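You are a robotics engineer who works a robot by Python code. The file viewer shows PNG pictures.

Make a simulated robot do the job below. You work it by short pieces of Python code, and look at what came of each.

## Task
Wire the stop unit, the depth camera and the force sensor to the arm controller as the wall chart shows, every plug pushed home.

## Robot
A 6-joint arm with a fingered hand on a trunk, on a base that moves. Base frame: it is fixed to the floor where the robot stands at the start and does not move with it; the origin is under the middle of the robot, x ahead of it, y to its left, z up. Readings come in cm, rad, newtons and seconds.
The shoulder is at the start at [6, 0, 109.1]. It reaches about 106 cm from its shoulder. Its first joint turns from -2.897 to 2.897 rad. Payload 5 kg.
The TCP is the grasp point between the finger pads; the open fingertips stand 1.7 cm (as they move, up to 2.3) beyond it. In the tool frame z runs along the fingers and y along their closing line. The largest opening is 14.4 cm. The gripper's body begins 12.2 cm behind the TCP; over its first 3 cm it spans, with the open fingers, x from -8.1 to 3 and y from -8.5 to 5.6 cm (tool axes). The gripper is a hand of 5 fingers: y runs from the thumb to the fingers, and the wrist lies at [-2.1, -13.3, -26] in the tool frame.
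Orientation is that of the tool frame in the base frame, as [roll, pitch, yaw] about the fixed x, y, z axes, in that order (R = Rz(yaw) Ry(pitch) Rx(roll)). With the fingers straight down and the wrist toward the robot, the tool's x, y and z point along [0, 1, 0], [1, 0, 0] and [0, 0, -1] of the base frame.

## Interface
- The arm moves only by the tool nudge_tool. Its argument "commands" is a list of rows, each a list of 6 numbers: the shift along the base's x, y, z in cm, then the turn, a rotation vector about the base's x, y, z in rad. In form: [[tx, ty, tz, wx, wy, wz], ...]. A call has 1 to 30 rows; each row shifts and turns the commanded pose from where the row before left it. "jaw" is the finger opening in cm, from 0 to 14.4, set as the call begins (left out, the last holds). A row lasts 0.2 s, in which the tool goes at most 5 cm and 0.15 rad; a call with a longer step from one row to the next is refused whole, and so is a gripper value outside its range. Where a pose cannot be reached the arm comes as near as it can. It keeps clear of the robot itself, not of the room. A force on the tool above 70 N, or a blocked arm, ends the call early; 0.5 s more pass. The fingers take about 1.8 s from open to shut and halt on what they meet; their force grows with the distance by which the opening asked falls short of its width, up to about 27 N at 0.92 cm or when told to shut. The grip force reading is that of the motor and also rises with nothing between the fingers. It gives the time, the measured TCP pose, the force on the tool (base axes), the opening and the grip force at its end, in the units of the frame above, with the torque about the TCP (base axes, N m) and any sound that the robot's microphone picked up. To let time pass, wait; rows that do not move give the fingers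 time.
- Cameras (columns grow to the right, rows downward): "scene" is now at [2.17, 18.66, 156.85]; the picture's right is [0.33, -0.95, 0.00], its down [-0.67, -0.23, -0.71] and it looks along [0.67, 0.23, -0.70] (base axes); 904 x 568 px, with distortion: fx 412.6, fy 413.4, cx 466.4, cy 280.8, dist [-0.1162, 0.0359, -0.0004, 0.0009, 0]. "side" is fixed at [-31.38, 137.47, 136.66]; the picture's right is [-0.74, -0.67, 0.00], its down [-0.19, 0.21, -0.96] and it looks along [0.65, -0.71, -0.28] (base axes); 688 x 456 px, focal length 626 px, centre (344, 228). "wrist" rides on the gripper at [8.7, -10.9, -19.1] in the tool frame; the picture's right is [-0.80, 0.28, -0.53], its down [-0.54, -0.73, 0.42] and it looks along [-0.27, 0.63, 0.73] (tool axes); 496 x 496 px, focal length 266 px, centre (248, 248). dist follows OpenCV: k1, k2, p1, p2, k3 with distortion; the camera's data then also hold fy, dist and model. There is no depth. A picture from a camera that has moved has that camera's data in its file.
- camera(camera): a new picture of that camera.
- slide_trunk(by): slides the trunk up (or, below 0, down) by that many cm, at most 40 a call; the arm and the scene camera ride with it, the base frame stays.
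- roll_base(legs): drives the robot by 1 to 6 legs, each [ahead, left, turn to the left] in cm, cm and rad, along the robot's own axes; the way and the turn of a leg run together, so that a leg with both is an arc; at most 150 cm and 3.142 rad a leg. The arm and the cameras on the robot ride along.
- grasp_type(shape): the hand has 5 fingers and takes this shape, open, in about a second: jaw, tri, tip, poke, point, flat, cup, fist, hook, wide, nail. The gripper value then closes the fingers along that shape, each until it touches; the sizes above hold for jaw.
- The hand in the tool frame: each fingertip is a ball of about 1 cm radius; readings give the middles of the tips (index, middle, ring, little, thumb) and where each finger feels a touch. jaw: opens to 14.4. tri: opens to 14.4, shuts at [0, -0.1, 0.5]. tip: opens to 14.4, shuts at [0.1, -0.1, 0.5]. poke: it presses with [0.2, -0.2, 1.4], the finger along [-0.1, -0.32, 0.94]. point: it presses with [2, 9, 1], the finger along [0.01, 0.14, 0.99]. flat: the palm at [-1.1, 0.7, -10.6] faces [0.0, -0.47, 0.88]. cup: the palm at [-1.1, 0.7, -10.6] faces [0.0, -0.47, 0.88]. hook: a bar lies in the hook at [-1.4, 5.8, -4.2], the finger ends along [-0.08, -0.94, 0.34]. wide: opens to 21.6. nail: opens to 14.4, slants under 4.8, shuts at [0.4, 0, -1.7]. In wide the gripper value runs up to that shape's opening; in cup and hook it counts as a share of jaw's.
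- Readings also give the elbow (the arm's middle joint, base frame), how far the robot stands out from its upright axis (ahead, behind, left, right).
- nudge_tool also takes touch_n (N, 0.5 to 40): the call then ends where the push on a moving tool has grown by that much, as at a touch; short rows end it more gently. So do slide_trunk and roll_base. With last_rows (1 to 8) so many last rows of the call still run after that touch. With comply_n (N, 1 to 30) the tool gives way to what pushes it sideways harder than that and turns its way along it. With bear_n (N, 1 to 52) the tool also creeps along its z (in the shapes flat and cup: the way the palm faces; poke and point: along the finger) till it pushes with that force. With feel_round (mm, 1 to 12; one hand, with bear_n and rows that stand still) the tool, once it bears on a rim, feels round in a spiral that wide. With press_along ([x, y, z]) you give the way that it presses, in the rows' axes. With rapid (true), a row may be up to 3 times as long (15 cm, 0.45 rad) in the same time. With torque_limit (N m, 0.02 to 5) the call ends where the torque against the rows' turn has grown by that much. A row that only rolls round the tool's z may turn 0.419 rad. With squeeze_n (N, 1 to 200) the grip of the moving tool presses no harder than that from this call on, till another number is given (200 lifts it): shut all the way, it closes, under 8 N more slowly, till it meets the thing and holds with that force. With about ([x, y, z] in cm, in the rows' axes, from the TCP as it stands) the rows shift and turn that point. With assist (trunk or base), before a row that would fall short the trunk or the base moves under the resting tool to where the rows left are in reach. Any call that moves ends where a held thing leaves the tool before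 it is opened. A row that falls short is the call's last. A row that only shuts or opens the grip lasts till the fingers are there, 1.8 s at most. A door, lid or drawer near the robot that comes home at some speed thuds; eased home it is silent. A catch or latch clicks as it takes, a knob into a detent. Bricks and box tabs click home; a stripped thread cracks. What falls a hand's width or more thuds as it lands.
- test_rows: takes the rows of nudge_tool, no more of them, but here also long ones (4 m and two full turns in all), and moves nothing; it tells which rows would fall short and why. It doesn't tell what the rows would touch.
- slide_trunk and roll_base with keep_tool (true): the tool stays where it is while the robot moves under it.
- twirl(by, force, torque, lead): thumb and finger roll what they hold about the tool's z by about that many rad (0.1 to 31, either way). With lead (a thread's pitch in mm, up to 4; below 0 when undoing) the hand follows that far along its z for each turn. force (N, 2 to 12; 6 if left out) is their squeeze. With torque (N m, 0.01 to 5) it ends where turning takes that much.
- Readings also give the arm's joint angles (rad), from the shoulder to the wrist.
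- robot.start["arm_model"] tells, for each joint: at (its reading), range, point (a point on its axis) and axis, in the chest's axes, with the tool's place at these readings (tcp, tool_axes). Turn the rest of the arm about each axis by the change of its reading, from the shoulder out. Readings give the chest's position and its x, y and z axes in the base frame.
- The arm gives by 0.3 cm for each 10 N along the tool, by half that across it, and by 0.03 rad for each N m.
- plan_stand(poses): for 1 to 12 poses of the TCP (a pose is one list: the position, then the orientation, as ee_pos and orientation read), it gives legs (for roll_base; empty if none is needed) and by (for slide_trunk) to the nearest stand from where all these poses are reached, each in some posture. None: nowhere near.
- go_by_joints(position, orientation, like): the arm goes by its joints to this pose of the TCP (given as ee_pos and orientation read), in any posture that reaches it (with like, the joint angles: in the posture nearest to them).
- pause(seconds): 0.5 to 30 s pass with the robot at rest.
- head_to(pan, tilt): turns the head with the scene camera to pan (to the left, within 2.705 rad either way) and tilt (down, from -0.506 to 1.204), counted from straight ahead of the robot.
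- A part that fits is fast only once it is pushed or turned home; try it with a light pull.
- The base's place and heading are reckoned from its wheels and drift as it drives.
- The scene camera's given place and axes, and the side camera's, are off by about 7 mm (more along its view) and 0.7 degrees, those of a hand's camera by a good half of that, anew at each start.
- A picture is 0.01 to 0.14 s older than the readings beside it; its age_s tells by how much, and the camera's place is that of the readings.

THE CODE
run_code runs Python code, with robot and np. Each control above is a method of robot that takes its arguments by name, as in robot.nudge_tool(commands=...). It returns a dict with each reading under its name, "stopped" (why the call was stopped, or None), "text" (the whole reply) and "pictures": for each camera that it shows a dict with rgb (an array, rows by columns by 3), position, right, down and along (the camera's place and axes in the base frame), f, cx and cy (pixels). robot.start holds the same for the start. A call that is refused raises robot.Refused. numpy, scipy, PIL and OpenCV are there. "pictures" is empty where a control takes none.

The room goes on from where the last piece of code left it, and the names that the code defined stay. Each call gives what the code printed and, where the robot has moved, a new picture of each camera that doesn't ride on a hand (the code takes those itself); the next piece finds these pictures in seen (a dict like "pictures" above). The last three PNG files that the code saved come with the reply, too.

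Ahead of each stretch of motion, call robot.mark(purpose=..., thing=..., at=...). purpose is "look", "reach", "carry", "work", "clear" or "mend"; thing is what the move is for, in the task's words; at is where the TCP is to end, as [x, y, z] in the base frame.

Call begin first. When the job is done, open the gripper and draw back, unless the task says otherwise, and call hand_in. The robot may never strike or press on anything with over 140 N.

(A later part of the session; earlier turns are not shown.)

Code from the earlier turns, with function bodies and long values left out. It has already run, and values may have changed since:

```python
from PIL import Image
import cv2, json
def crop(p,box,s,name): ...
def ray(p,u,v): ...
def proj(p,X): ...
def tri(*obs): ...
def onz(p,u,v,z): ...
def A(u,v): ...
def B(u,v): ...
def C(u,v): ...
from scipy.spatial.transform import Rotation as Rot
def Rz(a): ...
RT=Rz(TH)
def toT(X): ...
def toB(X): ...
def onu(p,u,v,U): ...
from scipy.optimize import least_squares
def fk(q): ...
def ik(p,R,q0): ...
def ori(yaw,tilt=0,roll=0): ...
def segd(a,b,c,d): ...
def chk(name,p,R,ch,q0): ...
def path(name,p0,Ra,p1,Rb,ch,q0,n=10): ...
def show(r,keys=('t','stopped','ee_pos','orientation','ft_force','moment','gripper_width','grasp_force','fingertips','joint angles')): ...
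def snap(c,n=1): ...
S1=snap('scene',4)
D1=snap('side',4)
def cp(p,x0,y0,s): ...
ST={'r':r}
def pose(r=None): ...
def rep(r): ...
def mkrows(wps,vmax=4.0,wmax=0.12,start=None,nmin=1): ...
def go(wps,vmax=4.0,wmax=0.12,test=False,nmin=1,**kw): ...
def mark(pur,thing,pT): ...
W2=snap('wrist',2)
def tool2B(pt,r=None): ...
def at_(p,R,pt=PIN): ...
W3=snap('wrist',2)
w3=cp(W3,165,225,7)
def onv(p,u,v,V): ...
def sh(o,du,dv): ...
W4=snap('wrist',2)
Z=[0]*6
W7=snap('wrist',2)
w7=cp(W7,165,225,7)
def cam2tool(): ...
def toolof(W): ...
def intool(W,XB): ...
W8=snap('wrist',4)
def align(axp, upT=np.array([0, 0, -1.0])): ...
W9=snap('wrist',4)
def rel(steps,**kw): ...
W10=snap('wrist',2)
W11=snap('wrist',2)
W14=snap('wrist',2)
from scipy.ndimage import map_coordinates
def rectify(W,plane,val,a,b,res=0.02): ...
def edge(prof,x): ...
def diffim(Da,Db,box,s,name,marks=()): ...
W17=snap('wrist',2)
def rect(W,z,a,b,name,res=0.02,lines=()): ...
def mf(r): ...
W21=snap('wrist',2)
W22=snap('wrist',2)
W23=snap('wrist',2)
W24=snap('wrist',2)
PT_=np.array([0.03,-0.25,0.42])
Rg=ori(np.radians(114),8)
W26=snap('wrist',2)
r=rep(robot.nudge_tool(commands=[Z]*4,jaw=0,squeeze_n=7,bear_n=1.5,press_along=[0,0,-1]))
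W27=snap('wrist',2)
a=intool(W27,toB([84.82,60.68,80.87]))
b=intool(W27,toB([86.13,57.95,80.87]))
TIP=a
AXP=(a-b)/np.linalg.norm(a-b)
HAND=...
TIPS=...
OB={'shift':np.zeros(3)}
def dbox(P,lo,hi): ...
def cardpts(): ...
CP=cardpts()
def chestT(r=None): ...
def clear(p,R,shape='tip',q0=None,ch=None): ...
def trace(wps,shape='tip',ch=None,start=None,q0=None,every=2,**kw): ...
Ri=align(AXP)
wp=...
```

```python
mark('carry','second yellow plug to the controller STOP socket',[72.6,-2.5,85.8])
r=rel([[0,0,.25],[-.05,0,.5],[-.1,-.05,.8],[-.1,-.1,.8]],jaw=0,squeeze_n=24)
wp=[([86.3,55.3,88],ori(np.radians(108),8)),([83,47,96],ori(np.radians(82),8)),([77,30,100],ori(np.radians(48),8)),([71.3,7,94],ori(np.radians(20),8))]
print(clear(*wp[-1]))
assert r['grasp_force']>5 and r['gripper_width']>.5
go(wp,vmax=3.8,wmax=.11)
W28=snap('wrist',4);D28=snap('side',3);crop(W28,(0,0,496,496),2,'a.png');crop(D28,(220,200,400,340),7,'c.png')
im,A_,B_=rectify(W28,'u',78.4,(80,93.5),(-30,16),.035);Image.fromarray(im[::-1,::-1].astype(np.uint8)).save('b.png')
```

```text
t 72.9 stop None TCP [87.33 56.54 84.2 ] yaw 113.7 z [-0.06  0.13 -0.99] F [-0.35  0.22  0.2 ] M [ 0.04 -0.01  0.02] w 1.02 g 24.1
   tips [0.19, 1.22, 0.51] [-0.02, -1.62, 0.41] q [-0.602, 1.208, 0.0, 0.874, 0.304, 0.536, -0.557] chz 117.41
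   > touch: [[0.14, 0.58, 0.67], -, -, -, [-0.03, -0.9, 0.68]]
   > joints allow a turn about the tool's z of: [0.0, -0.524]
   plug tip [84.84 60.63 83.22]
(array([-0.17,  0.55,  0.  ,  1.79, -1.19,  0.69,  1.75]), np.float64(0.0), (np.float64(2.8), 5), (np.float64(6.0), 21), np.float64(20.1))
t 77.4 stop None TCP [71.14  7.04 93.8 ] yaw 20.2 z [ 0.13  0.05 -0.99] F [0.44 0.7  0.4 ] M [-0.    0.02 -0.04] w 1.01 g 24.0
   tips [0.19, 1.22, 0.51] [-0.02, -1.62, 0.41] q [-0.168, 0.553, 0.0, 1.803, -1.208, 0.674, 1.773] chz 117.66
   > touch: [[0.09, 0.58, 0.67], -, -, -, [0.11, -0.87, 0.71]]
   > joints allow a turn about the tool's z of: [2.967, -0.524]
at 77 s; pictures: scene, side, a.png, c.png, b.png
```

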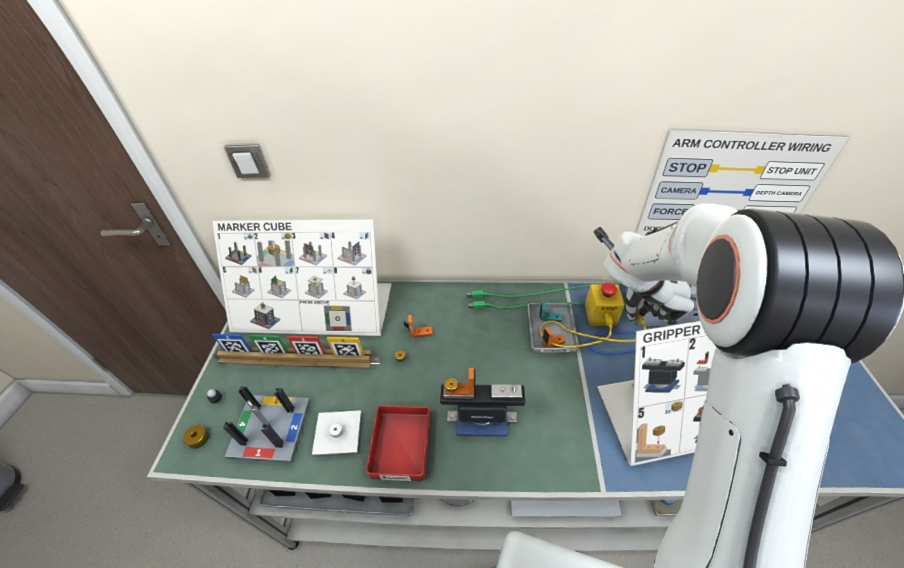

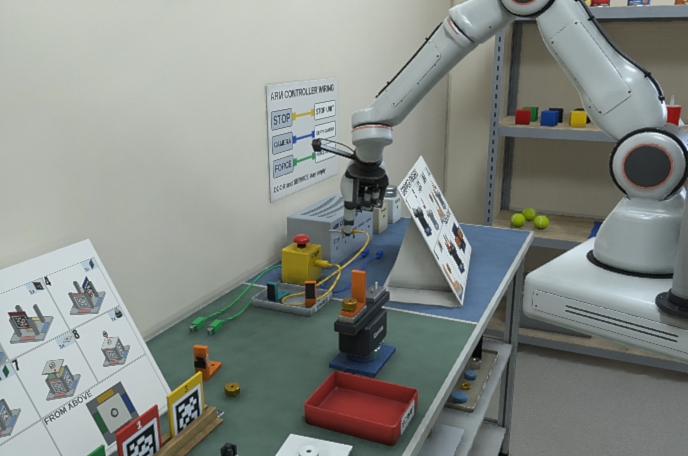

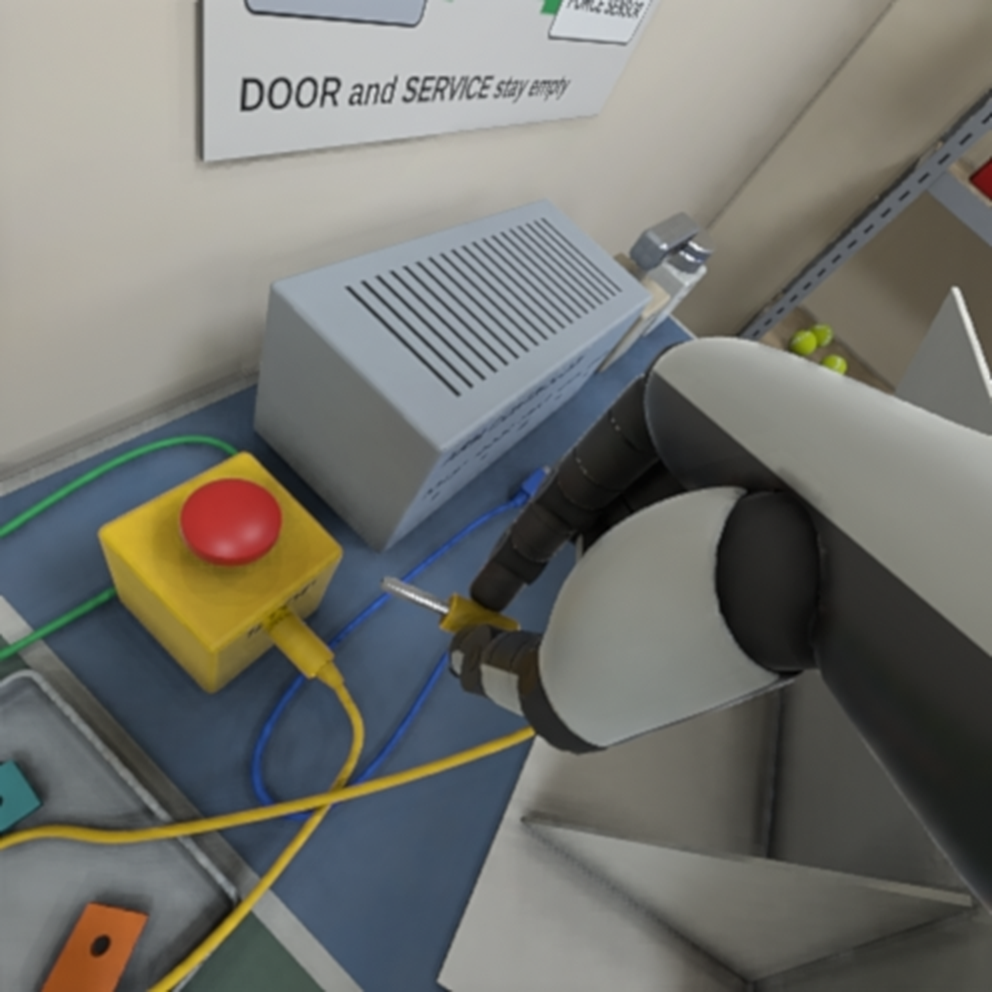

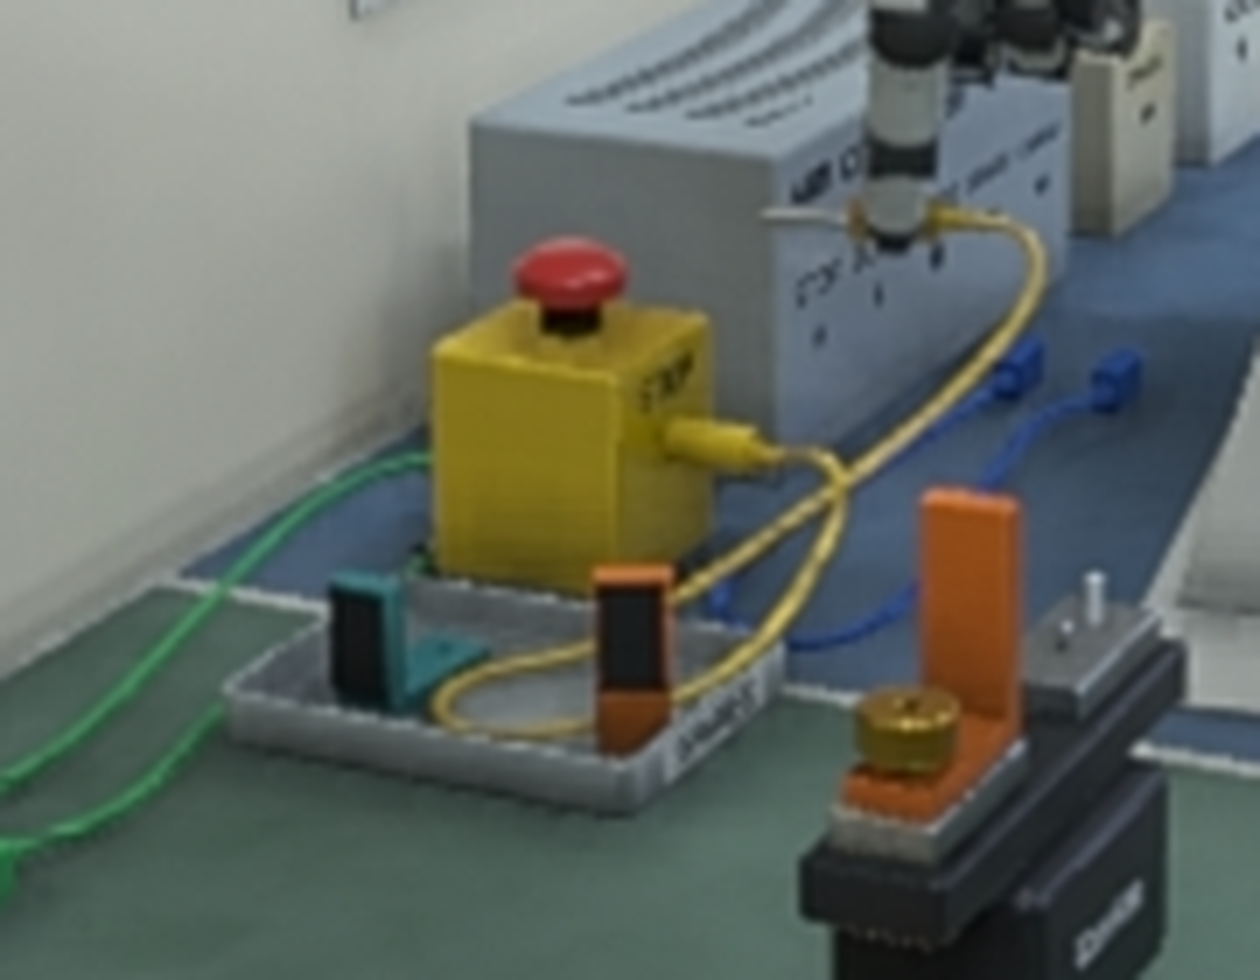

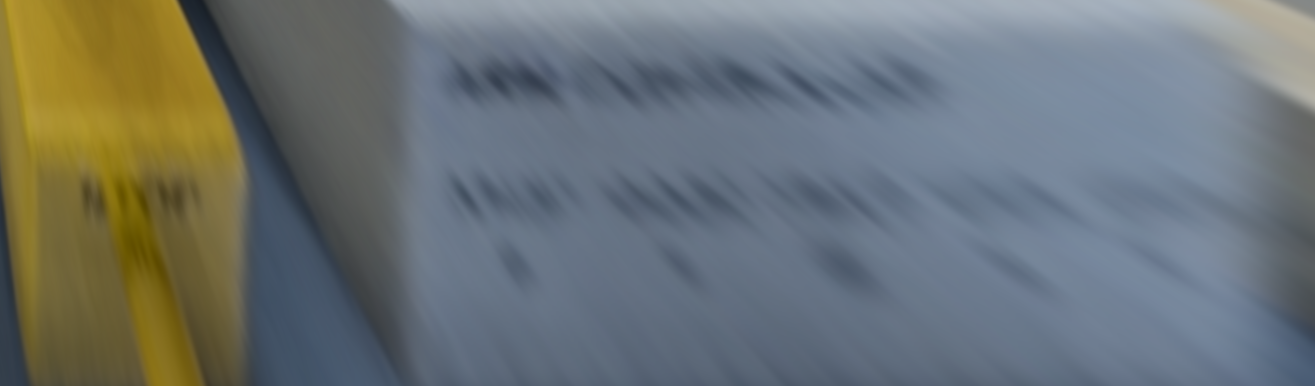

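```python
S28=snap('scene',4)
A_=np.array(Image.fromarray(S1['rgb']).crop((520,290,660,365)).resize((1260,675),Image.LANCZOS));B_=np.array(Image.fromarray(S28['rgb']).crop((520,290,660,365)).resize((1260,675),Image.LANCZOS))
Image.fromarray(np.concatenate([A_,B_],0)).save('a.png')
a=rect(W8,81.0,(62,88),(8,34),None,.04);b=rect(W28,81.0,(62,88),(8,34),None,.04)
Image.fromarray(np.concatenate([a,b],1)).save('b.png')
crop(D28,(245,255,355,325),12,'c.png')
```

```text
at 77 s; pictures: a.png, b.png, c.png
```

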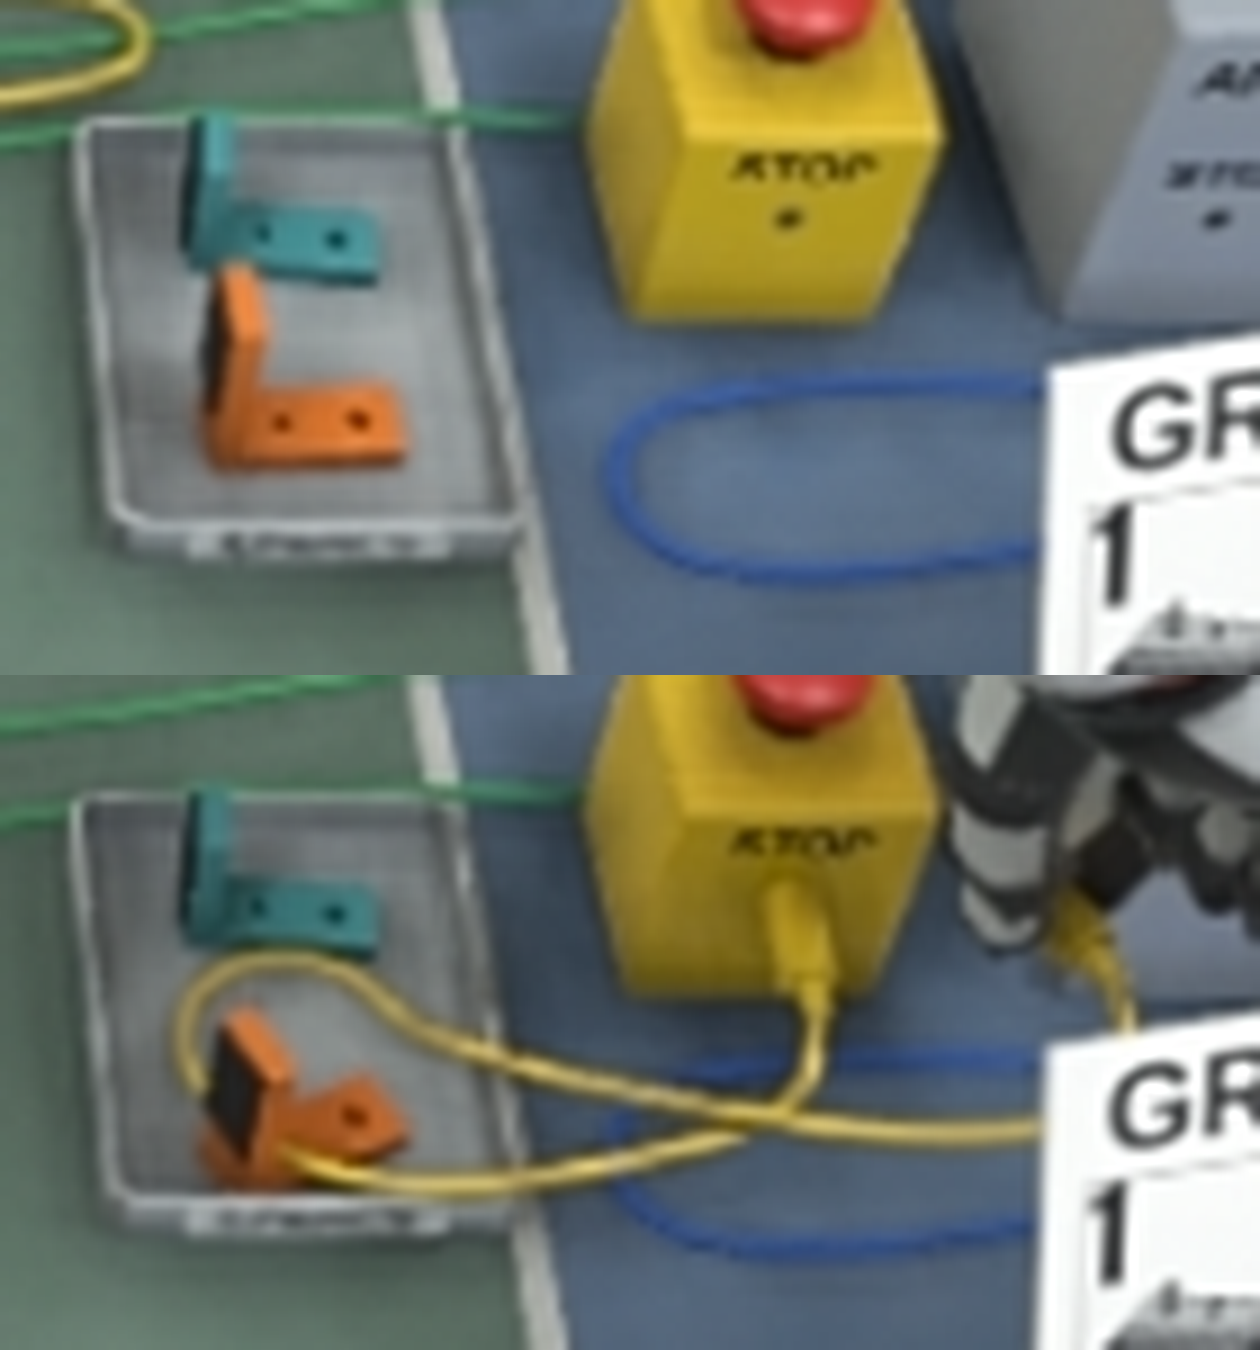

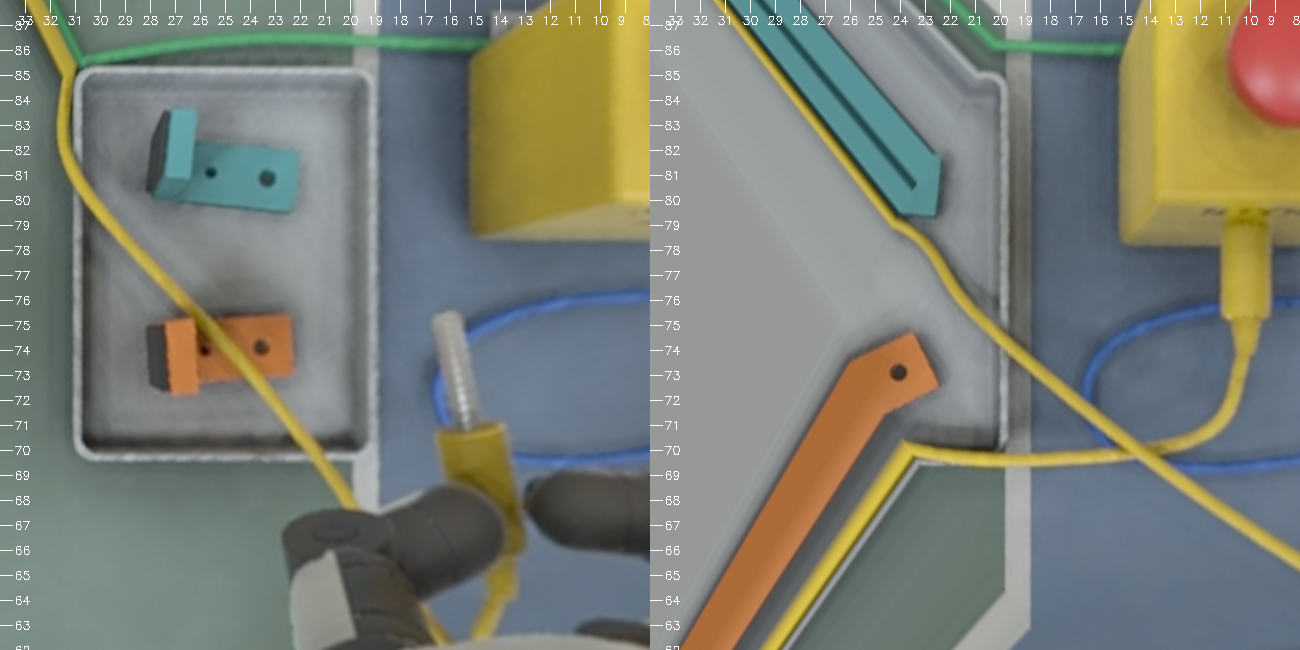

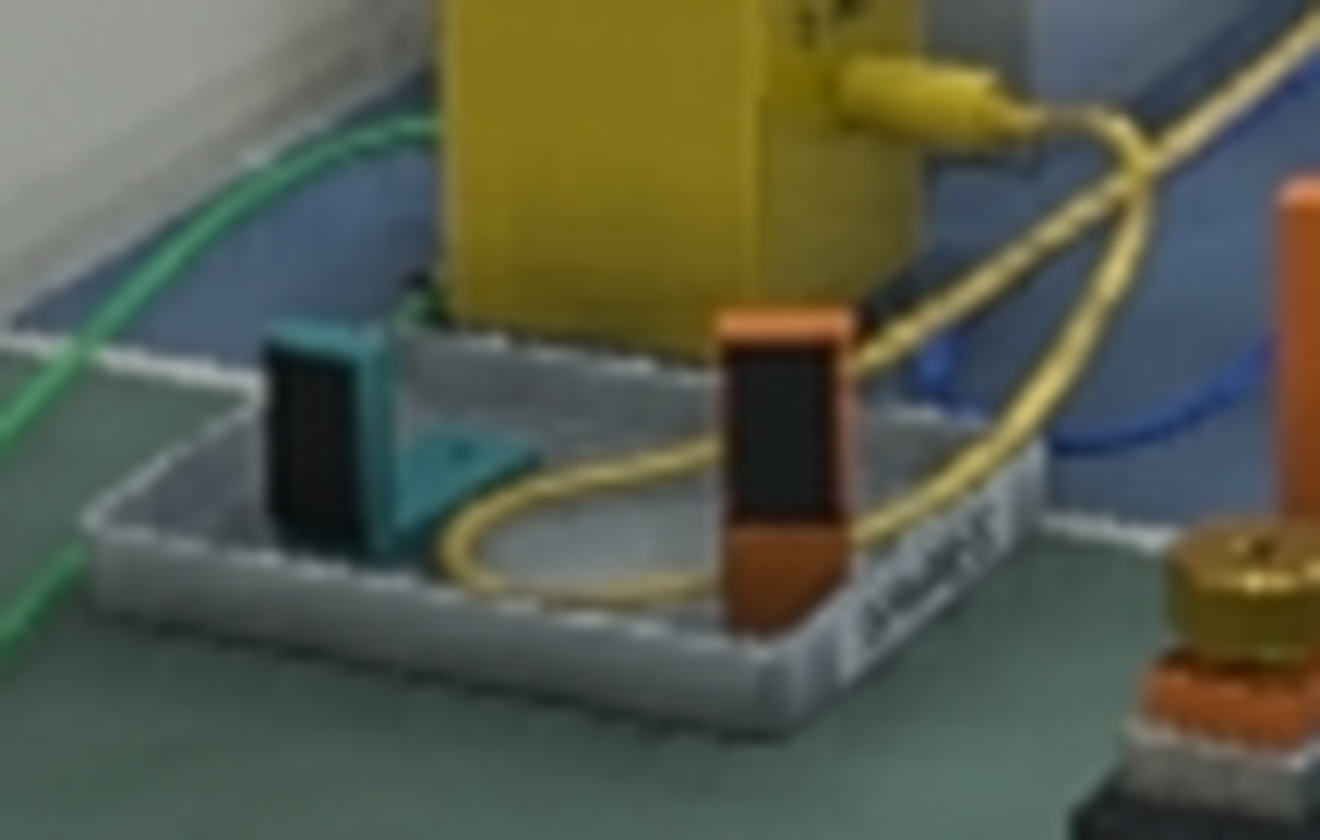

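```python
a=rect(W28,84.8,(70,82),(-28,14),None,.03,[10.88]);Image.fromarray(a).save('a.png')
def intoolrect(W,zt,name,res=.012):
    t,Rb=toolof(W);xs=np.arange(7,-4,-res);ys=np.arange(-3.5,3.5,res)
    xx,yy=np.meshgrid(xs,ys,indexing='ij');X=np.stack([xx,yy,zt(xx)],-1).reshape(-1,3)@Rb.T+t
    uv=proj(W,X);im=np.stack([map_coordinates(W['rgb'][...,c].astype(float),[uv[:,1],uv[:,0]],order=3,mode='nearest') for c in range(3)],-1).reshape(xx.shape+(3,))
    im=(255*(im.clip(0,255)/255)**.7).astype(np.uint8)
    for x in range(-3,7): y=int((7-x)/res);cv2.line(im,(0,y),(12,y),(255,255,255),1);cv2.putText(im,str(x),(14,y+4),0,.4,(255,255,255),1)
    for yv in range(-3,4): x=int((yv+3.5)/res);cv2.line(im,(x,0),(x,im.shape[0] if yv==0 else 12),(255,0,0) if yv==0 else (255,255,255),1);cv2.putText(im,str(yv),(x-8,24),0,.4,(255,255,255),1)
    if name: Image.fromarray(im).save(name)
    return im
zf=lambda x:1.0+0.14*x
Image.fromarray(np.concatenate([intoolrect(W,zf,None) for W in (W27,W28)],1)).save('b.png')
offD=np.array([1.7,3.05])
ln=[proj(D28,tool2B(TIP-AXP*s))-offD for s in (0,3.03,6.4,7.6)]
diffim(D28,D1,(322,220,366,242),15,'c.png',ln)
```

```text
at 77 s; pictures: a.png, b.png, c.png
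```

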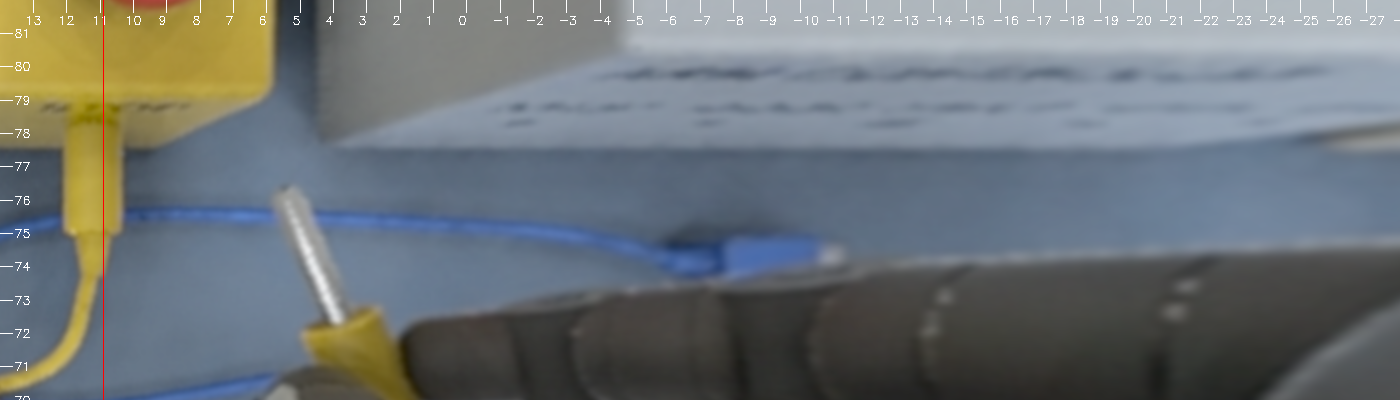

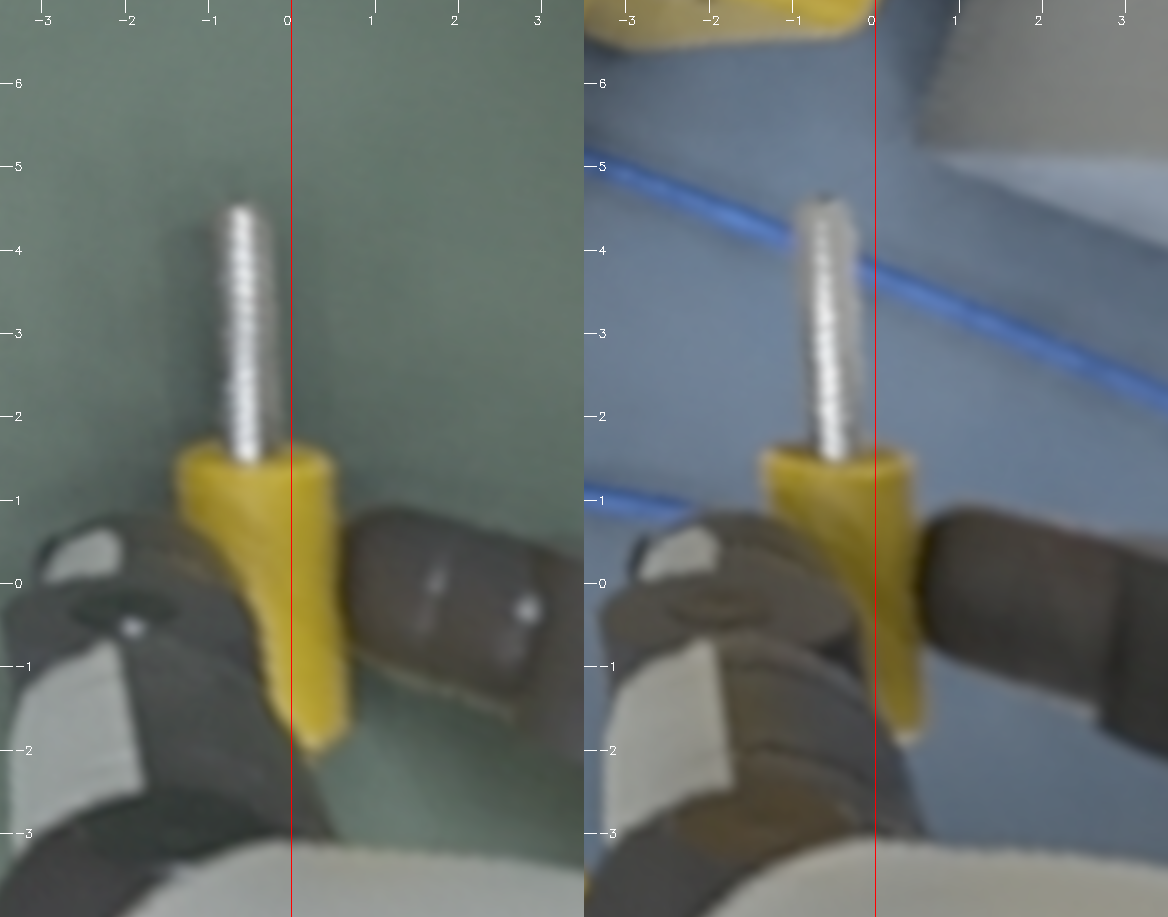

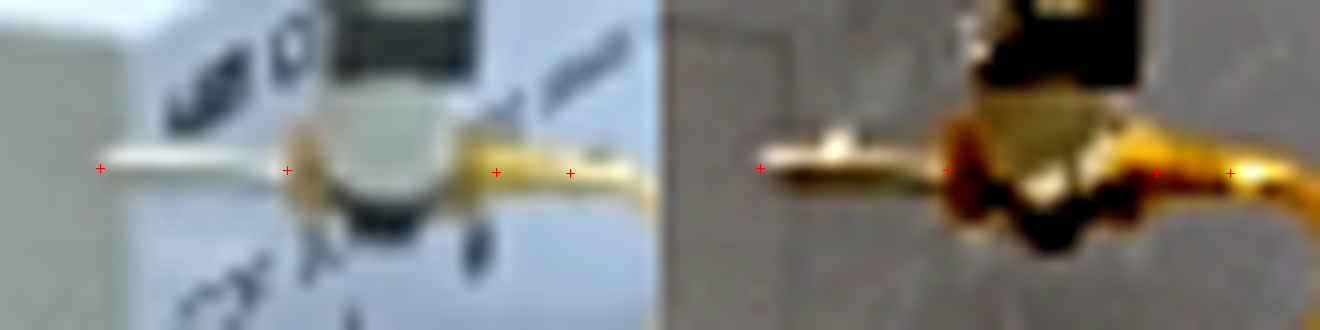

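```python
TIP=np.array([4.58,-0.59,1.63]);AXP=np.array([3.0,-0.1,0.42]);AXP/=np.linalg.norm(AXP);Ri=align(AXP)
mark('carry','second yellow plug to the controller STOP socket',at_([77.6,-1.95,84.8],Ri,TIP)[0])
wp=[at_([76.6,0.3,87.5],Ri,TIP),at_([77.6,-1.95,84.8],Ri,TIP)]
go(wp,vmax=2.0,wmax=.07)
print(toT(tool2B(TIP)))
W29=snap('wrist',3);D29=snap('side',4);S29=snap('scene',3)
rect(W29,84.8,(70,82),(-8,14),'a.png',.02,[10.88,-1.95])
ln=[proj(D29,tool2B(TIP-AXP*s))-np.array([1.36,3.05]) for s in (-.8,0,1.5,3.03,6.4,7.6)]
diffim(D29,D1,(330,236,372,262),16,'c.png',ln);crop(S29,(520,290,660,365),9,'b.png')
```

```text
t 79.9 stop None TCP [72.61 -2.5  85.93] yaw -1.9 z [ 0.14 -0.01 -0.99] F [ 0.44  0.38 -0.4 ] M [-0.02 -0.03 -0.02] w 0.99 g 23.6
   tips [0.19, 1.22, 0.51] [0.13, -1.63, 0.41] q [-0.08, 0.862, 0.0, 1.491, -1.199, 0.892, 1.89] chz 117.66
   > touch: [[0.04, 0.58, 0.63], -, -, -, [0.13, -0.78, 0.64]]
   > joints allow a turn about the tool's z of: [1.222, -0.698]
[77.39 -2.07 84.95]
at 80 s; pictures: scene, side, a.png, c.png, b.png
```

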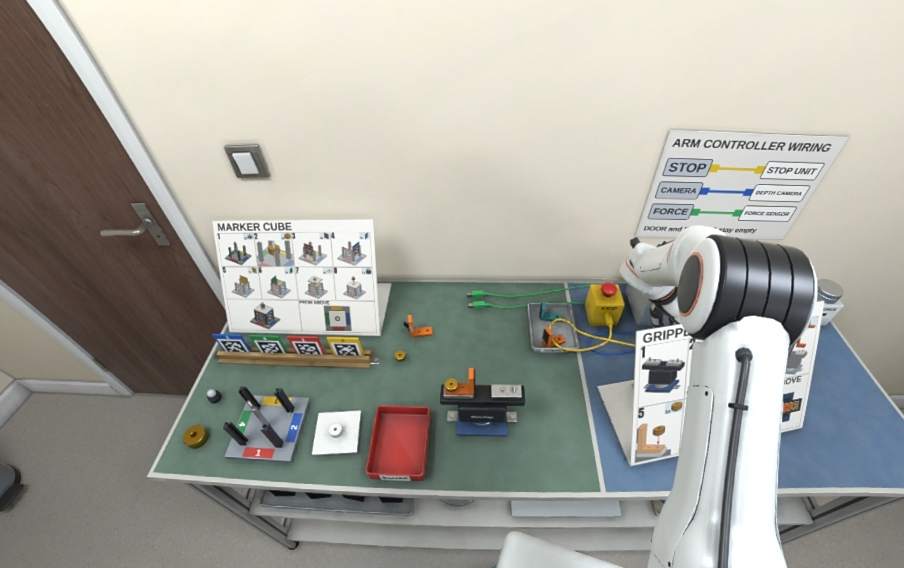

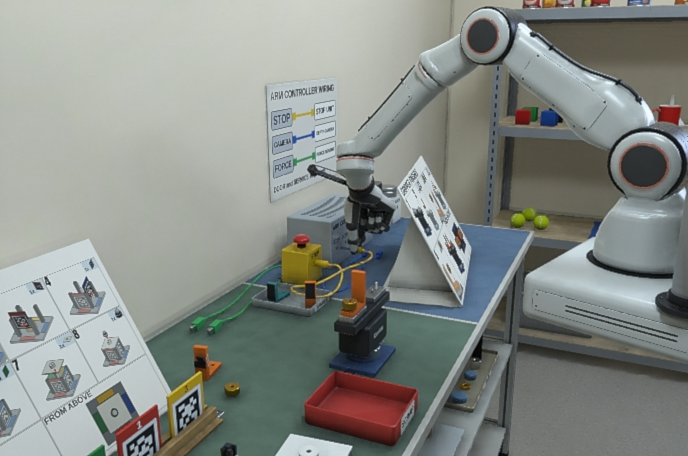

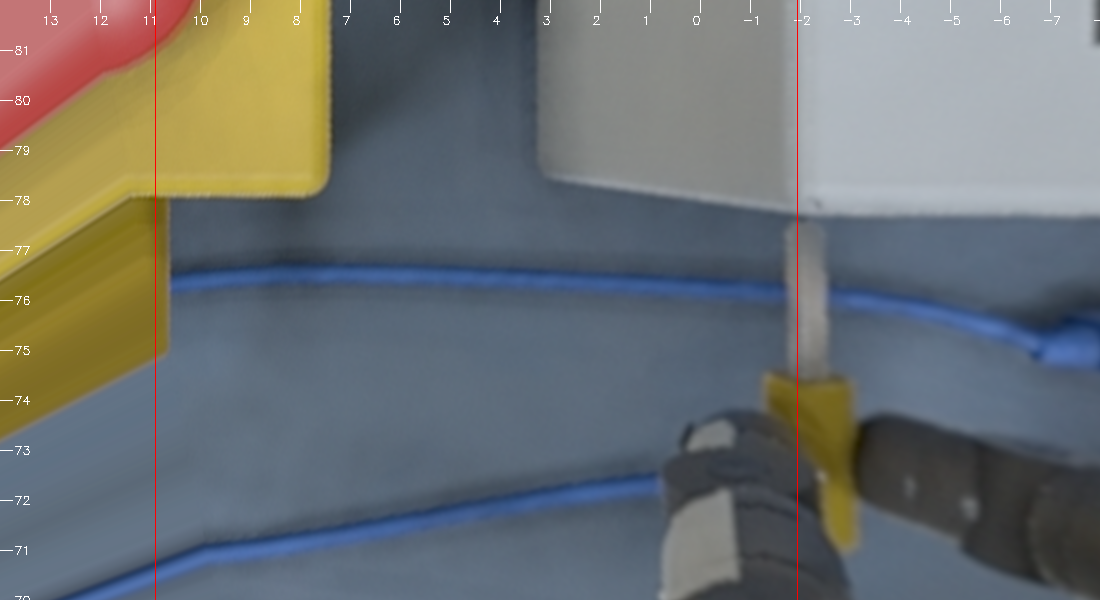

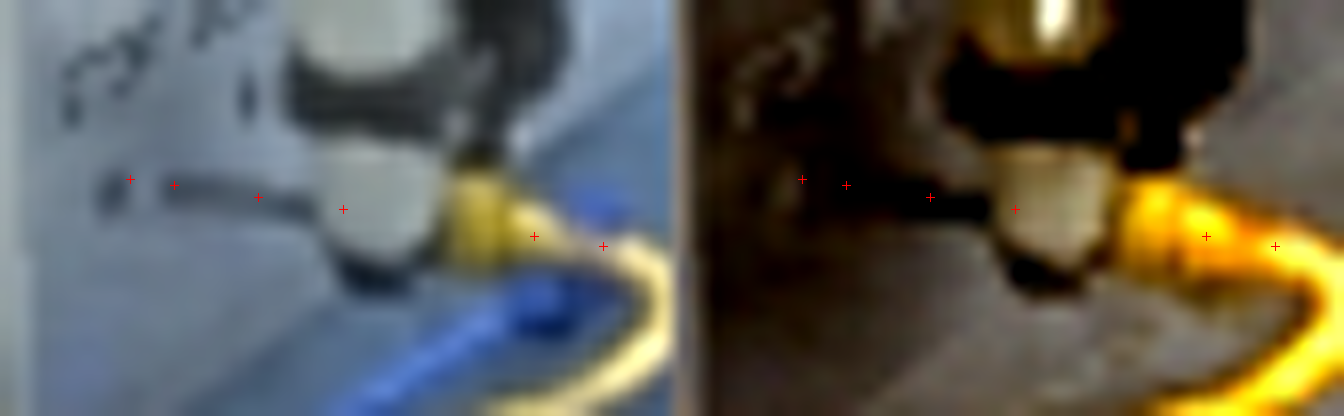

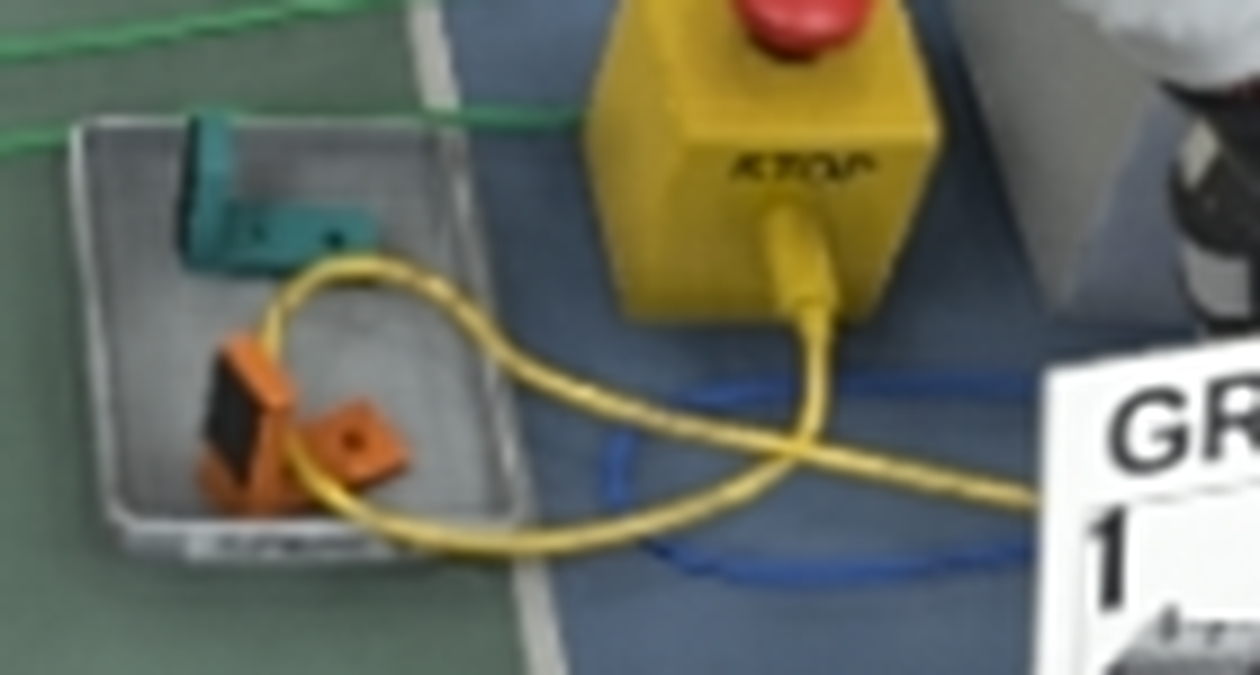

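```python
views={'W8':W8,'W9':W9,'W10':W10,'W11':W11,'W14':W14,'W17':W17,'W21':W21,'W28':W28,'W29':W29}
ims=[]
for k,W in views.items():
    im=rect(W,92.85,(77,93),(-12,4),None,.04);cv2.putText(im,k,(30,60),0,1,(255,0,0),2);ims.append(im)
Image.fromarray(np.concatenate([np.concatenate(ims[i:i+3],1) for i in (0,3,6)],0)).save('a.png')
print(toT(W29['position']))
```

```text
[ 79.13   8.28 106.12]
at 80 s; pictures: a.png
```

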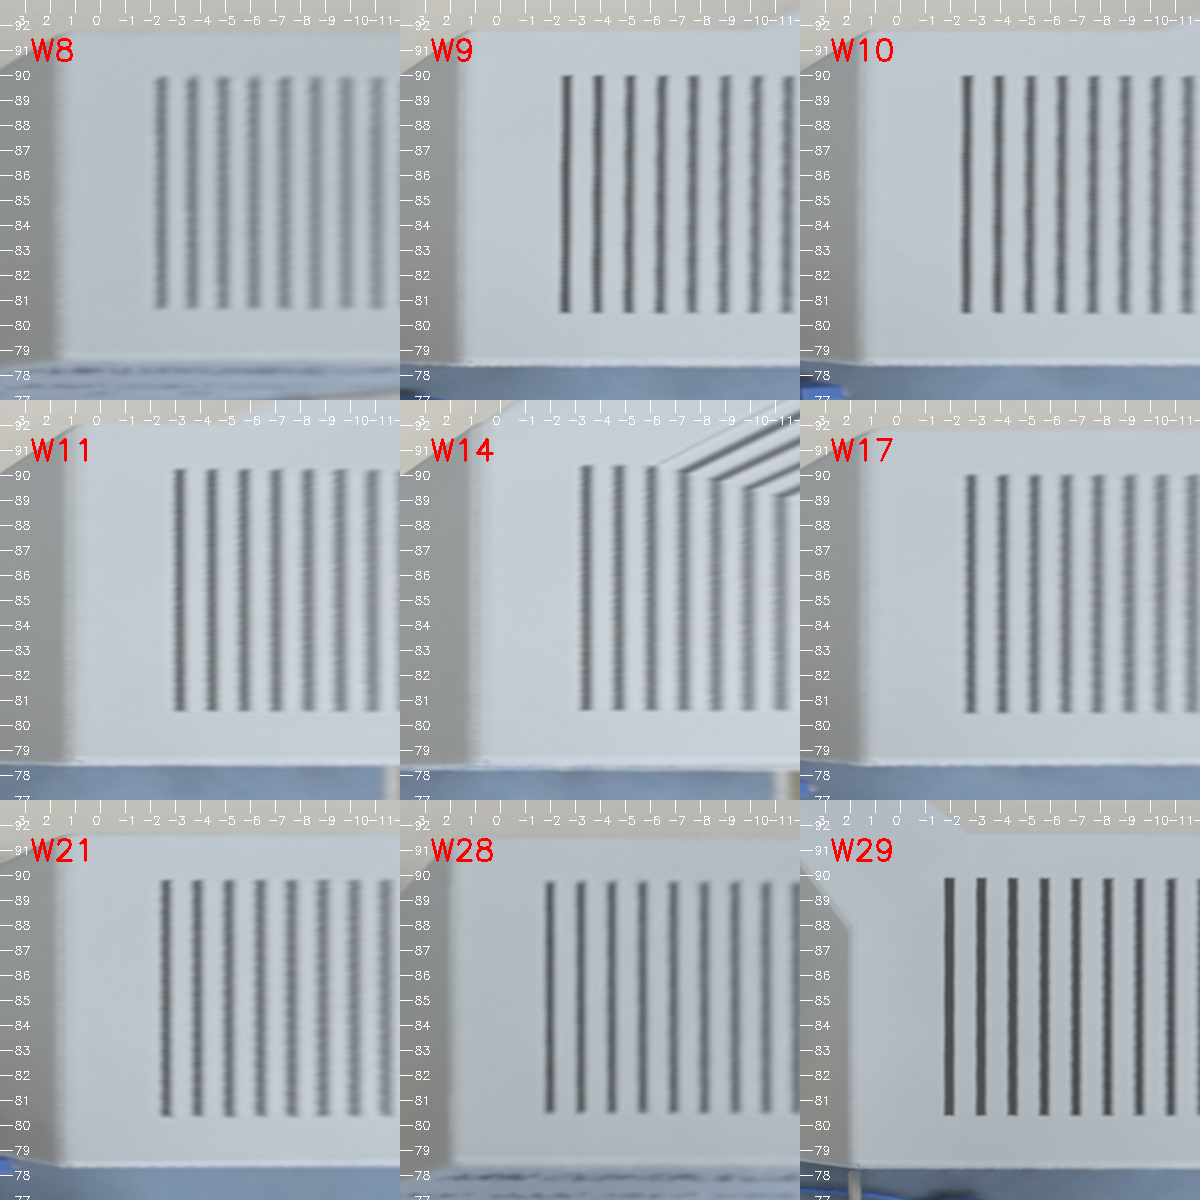

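```python
from scipy.signal import find_peaks
from scipy.ndimage import gaussian_filter1d, gaussian_filter
OBS=[]
def slots(k,W,z=92.85,v0=0.0,n=8,u0=85,vspan=13):
    im,A_,B_=rectify(W,'z',z,(u0-6.5,u0+6.5),(v0-vspan,v0),.02);g=im.mean(2)
    out=[]
    prof=gaussian_filter1d(g[(A_>u0-2)&(A_<u0+2)].mean(0),5)
    pk=find_peaks(-prof,distance=40,prominence=6)[0][::-1][:n]
    for i,j in enumerate(pk):
        if j<20 or j>len(B_)-20: continue
        col=g[:,j-5:j+6].mean(1)
        for e,(lo,hi) in enumerate([(u0-5.7,u0-3.4),(u0+3.8,u0+6.1)]):
            m=(A_>lo)&(A_<hi);ue=edge(col[m],A_[m])
            mm=((A_>ue+.4)&(A_<ue+2.4)) if e==0 else ((A_<ue-.4)&(A_>ue-2.4))
            pr=gaussian_filter1d(g[mm].mean(0),6)[j-18:j+19];jj=pr.argmin()
            uv=proj(W,toB([ue,B_[j-18+jj],z]))
            if 4<uv[0]<491 and 8<uv[1]<491: out.append((k,'s%d_%d'%(i,e),uv))
    return out
for k,W in views.items():
    o=[x for x in slots(k,W) if x[1][1] in '037']
    if k=='W14': o=[x for x in o if x[1] in('s0_0','s0_1','s3_0','s7_0')]
    OBS+=o
def blob(k,W,name,X,rad=.75):
    for it in range(2):
        im,A_,B_=rectify(W,'z',X[2],(X[0]-rad,X[0]+rad),(X[1]-rad,X[1]+rad),.02);g=im.max(2)
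        w=np.clip(np.percentile(g,70)*.6-g,0,None)
        if w.sum()<=0: return []
        X=[(w.sum(1)@A_)/w.sum(),(w.sum(0)@B_)/w.sum(),X[2]]
    uv=proj(W,toB(X))
    return [(k,name,uv)] if 4<uv[0]<491 and 4<uv[1]<491 else []
v2={'W2':W2,'W3':W3,'W4':W4,'W7':W7,'W22':W22,'W23':W23,'W24':W24,'W26':W26,'W27':W27}
for k,W in v2.items():
    OBS+=blob(k,W,'oh1',[75.55,56.95,80.8])+blob(k,W,'oh2',[75.15,59.15,80.8],.55)
for k in ('W8','W9','W10','W21'): OBS+=blob(k,views[k],'th1',[80.9,23.35,81.0])
allv={**views,**v2}
for nm in ('oh1','oh2','th1'): print(nm,[(k,toT(onz(allv[k],*uv,80.8))[:2]) for k,n,uv in OBS if n==nm])
def corr(W,x):
    t,Rb=toolof(W);dR=Rb@Rot.from_rotvec(x[3:6]).as_matrix()@Rb.T
    V=dict(W);V['position']=W['position']+Rb@x[:3]
    for a in('right','down','along'): V[a]=dR@W[a]
    return V
names=sorted({n for _,n,_ in OBS})
X0=np.array([np.mean([onz(allv[k],*uv,93 if n[0]=='s' else 80.8) for k,m,uv in OBS if m==n],0) for n in names])
FT=[(W3,(0.28,2.34,-1.54),w3(668,365)[1:]),(W3,(0.27,-2.51,-1.75),w3(577,720)[1:]),(W7,(0.41,1.31,-1.51),w7(637,436)[1:]),(W7,(0.33,-1.83,-1.66),w7(590,660)[1:])]
vk=list(allv)
def res(x):
    X=x[6:6+3*len(names)].reshape(-1,3);dp=x[6+3*len(names):].reshape(-1,3);r=[]
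    CW={k:corr(allv[k],x) for k in vk}
    for k,n,uv in OBS: r+=list((proj(CW[k],X[names.index(n)]+dp[vk.index(k)])-uv)/.4)
    for W,t,uv in FT:
        tt,Rb=toolof(W);r+=list((proj(corr(W,x),tt+Rb@np.array(t))-np.array(uv))/1.0)
    return np.r_[r,x[:3]/.3,x[3:6]/.006,dp.ravel()/.08]
sol=least_squares(res,np.r_[np.zeros(6),X0.ravel(),np.zeros(3*len(vk))],loss='soft_l1')
CAL=sol.x[:6];print(CAL[:3],np.degrees(CAL[3:]),np.sqrt(np.mean(sol.fun[:2*len(OBS)]**2))*.4,sol.fun[2*len(OBS):2*len(OBS)+8])
for n,X in zip(names,sol.x[6:6+3*len(names)].reshape(-1,3)): print(n,toT(X))
print(dict(zip(vk,toT(sol.x[6+3*len(names):].reshape(-1,3)).round(2).tolist())))
```

```text
oh1 [('W2', array([75.49, 56.93])), ('W3', array([75.58, 56.89])), ('W4', array([75.56, 56.94])), ('W7', array([75.53, 56.95])), ('W22', array([75.64, 56.89])), ('W23', array([75.45, 56.97])), ('W24', array([75.6 , 56.79])), ('W26', array([75.5 , 56.72])), ('W27', array([75.49, 56.71]))]
oh2 [('W2', array([75.13, 59.14])), ('W3', array([75.21, 59.1 ])), ('W4', array([75.2 , 59.13])), ('W7', array([75.17, 59.17])), ('W22', array([75.27, 59.11])), ('W23', array([75.09, 59.18])), ('W24', array([75.24, 59.  ])), ('W26', array([75.14, 58.94])), ('W27', array([75.13, 58.94]))]
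th1 [('W8', array([80.86, 23.25])), ('W9', array([80.75, 23.6 ])), ('W10', array([80.72, 23.59])), ('W21', array([80.56, 23.61]))]
[0.03 0.13 0.22] [-0.4   0.    0.29] 0.10487732058200544 [ 0.38  0.28 -0.76 -0.12  0.46 -0.85 -1.36  0.3 ]
oh1 [75.78 56.87 80.2 ]
oh2 [75.42 59.13 80.26]
s0_0 [80.33 -1.69 93.41]
s0_1 [89.3  -1.74 93.42]
s3_0 [80.3  -5.29 93.43]
s3_1 [89.29 -5.35 93.43]
s7_0 [ 80.29 -10.11  93.44]
s7_1 [ 89.26 -10.17  93.44]
th1 [80.7  23.17 81.71]
{'W8': [0.0, 0.01, 0.02], 'W9': [-0.01, -0.02, -0.01], 'W10': [0.02, -0.03, -0.03], 'W11': [0.03, -0.02, 0.03], 'W14': [-0.03, -0.03, 0.11], 'W17': [0.05, -0.01, -0.02], 'W21': [0.02, 0.07, -0.06], 'W28': [-0.04, 0.02, -0.01], 'W29': [-0.02, 0.03, 0.0], 'W2': [-0.01, -0.01, 0.0], 'W3': [0.03, -0.0, 0.0], 'W4': [0.01, 0.03, -0.01], 'W7': [0.02, 0.06, -0.01], 'W22': [0.15, -0.02, 0.0], 'W23': [-0.08, 0.06, -0.01], 'W24': [0.05, -0.12, 0.02], 'W26': [-0.06, -0.01, 0.0], 'W27': [-0.06, -0.02, 0.0]}
at 80 s; pictures: none, as the robot has not moved
```

```python
LOB=[]
for k,W in allv.items():
    for u0 in (60,64,67,87.5,92.5):
        im,A_,B_=rectify(W,'z',80.04,(u0-.5,u0+.5),(17,21.5),.02)
        uv=proj(W,toB([[u0,17,80],[u0,21.5,80]]))
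        if uv.min()<3 or uv.max()>492: continue
        pr=im.mean(0)
        if not (pr[5,2]>pr[5,1]+5 and pr[-5,1]>pr[-5,2]+2 and pr[-5,1]>pr[-5,0]+10): continue
        g=pr[:,0];lo=max(g[:10].mean(),g[-10:].mean())
        if g.max()<lo+35 or im[...,0].std(0).max()>14: continue
        w=np.clip(g-(lo+g.max())/2,0,None)>0;c=B_[w].mean()
        LOB.append((k,proj(W,toB([u0,c,80.04]))));print(k,u0,round(c,2),round(w.sum()*.02,2))
def res2(x):
    r=res(x[:-2]);dp=x[6+3*len(names):-2].reshape(-1,3);o=[]
    for k,uv in LOB:
        X=toT(onz(corr(allv[k],x),*uv,80.04+dp[vk.index(k)][2])-dp[vk.index(k)]);o.append((X[1]-x[-2]-x[-1]*(X[0]-80))/.05)
    return np.r_[r,o,x[-1]/.004]
sol=least_squares(res2,np.r_[sol.x,19.2,0],loss='soft_l1')
CAL=sol.x[:6];print(CAL[:3],np.degrees(CAL[3:]),np.sqrt(np.mean(sol.fun[:2*len(OBS)]**2))*.4,sol.fun[2*len(OBS):2*len(OBS)+8],sol.x[-2:],sol.fun[-len(LOB)-1:])
FE={n:toT(X) for n,X in zip(names,sol.x[6:6+3*len(names)].reshape(-1,3))};print(FE)
```

```text
W9 60 19.15 1.04
W9 64 19.14 1.02
W9 67 19.13 1.04
W10 60 19.08 1.02
W10 64 19.08 1.02
W10 67 19.08 1.06
W17 67 19.04 1.02
W21 67 19.09 1.04
W21 87.5 19.12 1.02
W28 67 19.26 1.06
W2 87.5 17.92 1.02
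W22 87.5 17.7 0.9
[-0.16  0.28  0.51] [-0.42  0.12  0.17] 0.105942947517035 [ 0.79 -0.19 -0.64  0.19  0.8  -1.2  -1.2   0.47] [18.7 -0. ] [ 0.59  0.43  0.25 -0.1  -0.07 -0.05 -0.28 -0.82 -0.14  0.29  0.18 -0.35 -1.19]
{'oh1': array([75.94, 56.86, 80.19]), 'oh2': array([75.59, 59.09, 80.25]), 's0_0': array([80.26, -1.83, 93.11]), 's0_1': array([89.24, -1.87, 93.14]), 's3_0': array([80.24, -5.43, 93.13]), 's3_1': array([89.23, -5.48, 93.15]), 's7_0': array([ 80.24, -10.25,  93.15]), 's7_1': array([ 89.21, -10.29,  93.16]), 'th1': array([80.61, 23.02, 81.4 ])}
at 80 s; pictures: none, as the robot has not moved
```

```python
_toolof=toolof
def toolof(W): return W['tool'] if 'tool' in W else _toolof(W)
def cal(W):
    if 'tool' in W: return W
    V=corr(W,CAL);V['tool']=_toolof(W);return V
def snapW(n=3): return cal(snap('wrist',n))
C28,C29=cal(W28),cal(W29)
a=rect(C28,84.8,(72,81),(-28,14),None,.03,[10.7,-1.9]);b=rect(C29,84.95,(72,81),(-28,14),None,.03,[10.7,-1.9]);c=rect(cal(W17),84.85,(72,81),(-28,14),None,.03,[10.7,-1.9])
Image.fromarray(np.concatenate([a,b,c],0)).save('a.png')
def darkv(W,z,u,vs,hw=1.0):
    out=[]
    for v in vs:
        im,A_,B_=rectify(W,'z',z,(u-.3,u+.3),(v-hw,v+hw),.02);g=im.mean(2);w=np.clip(np.percentile(g,55)-g,0,None)**2
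        out.append((round((w.sum(1)@A_)/w.sum(),2),round((w.sum(0)@B_)/w.sum(),2)))
    return out
print(darkv(C28,84.8,78.3,[-1.9,-7.5,-13.1,-18.8,-24.3],1.3))
Image.fromarray(np.concatenate([intoolrect(cal(W),zf,None) for W in (W27,W29)],1)).save('b.png')
```

```text
[(np.float64(78.28), np.float64(-1.84)), (np.float64(78.32), np.float64(-7.56)), (np.float64(78.23), np.float64(-12.92)), (np.float64(78.24), np.float64(-18.7)), (np.float64(78.26), np.float64(-24.37))]
at 80 s; pictures: a.png, b.png
```

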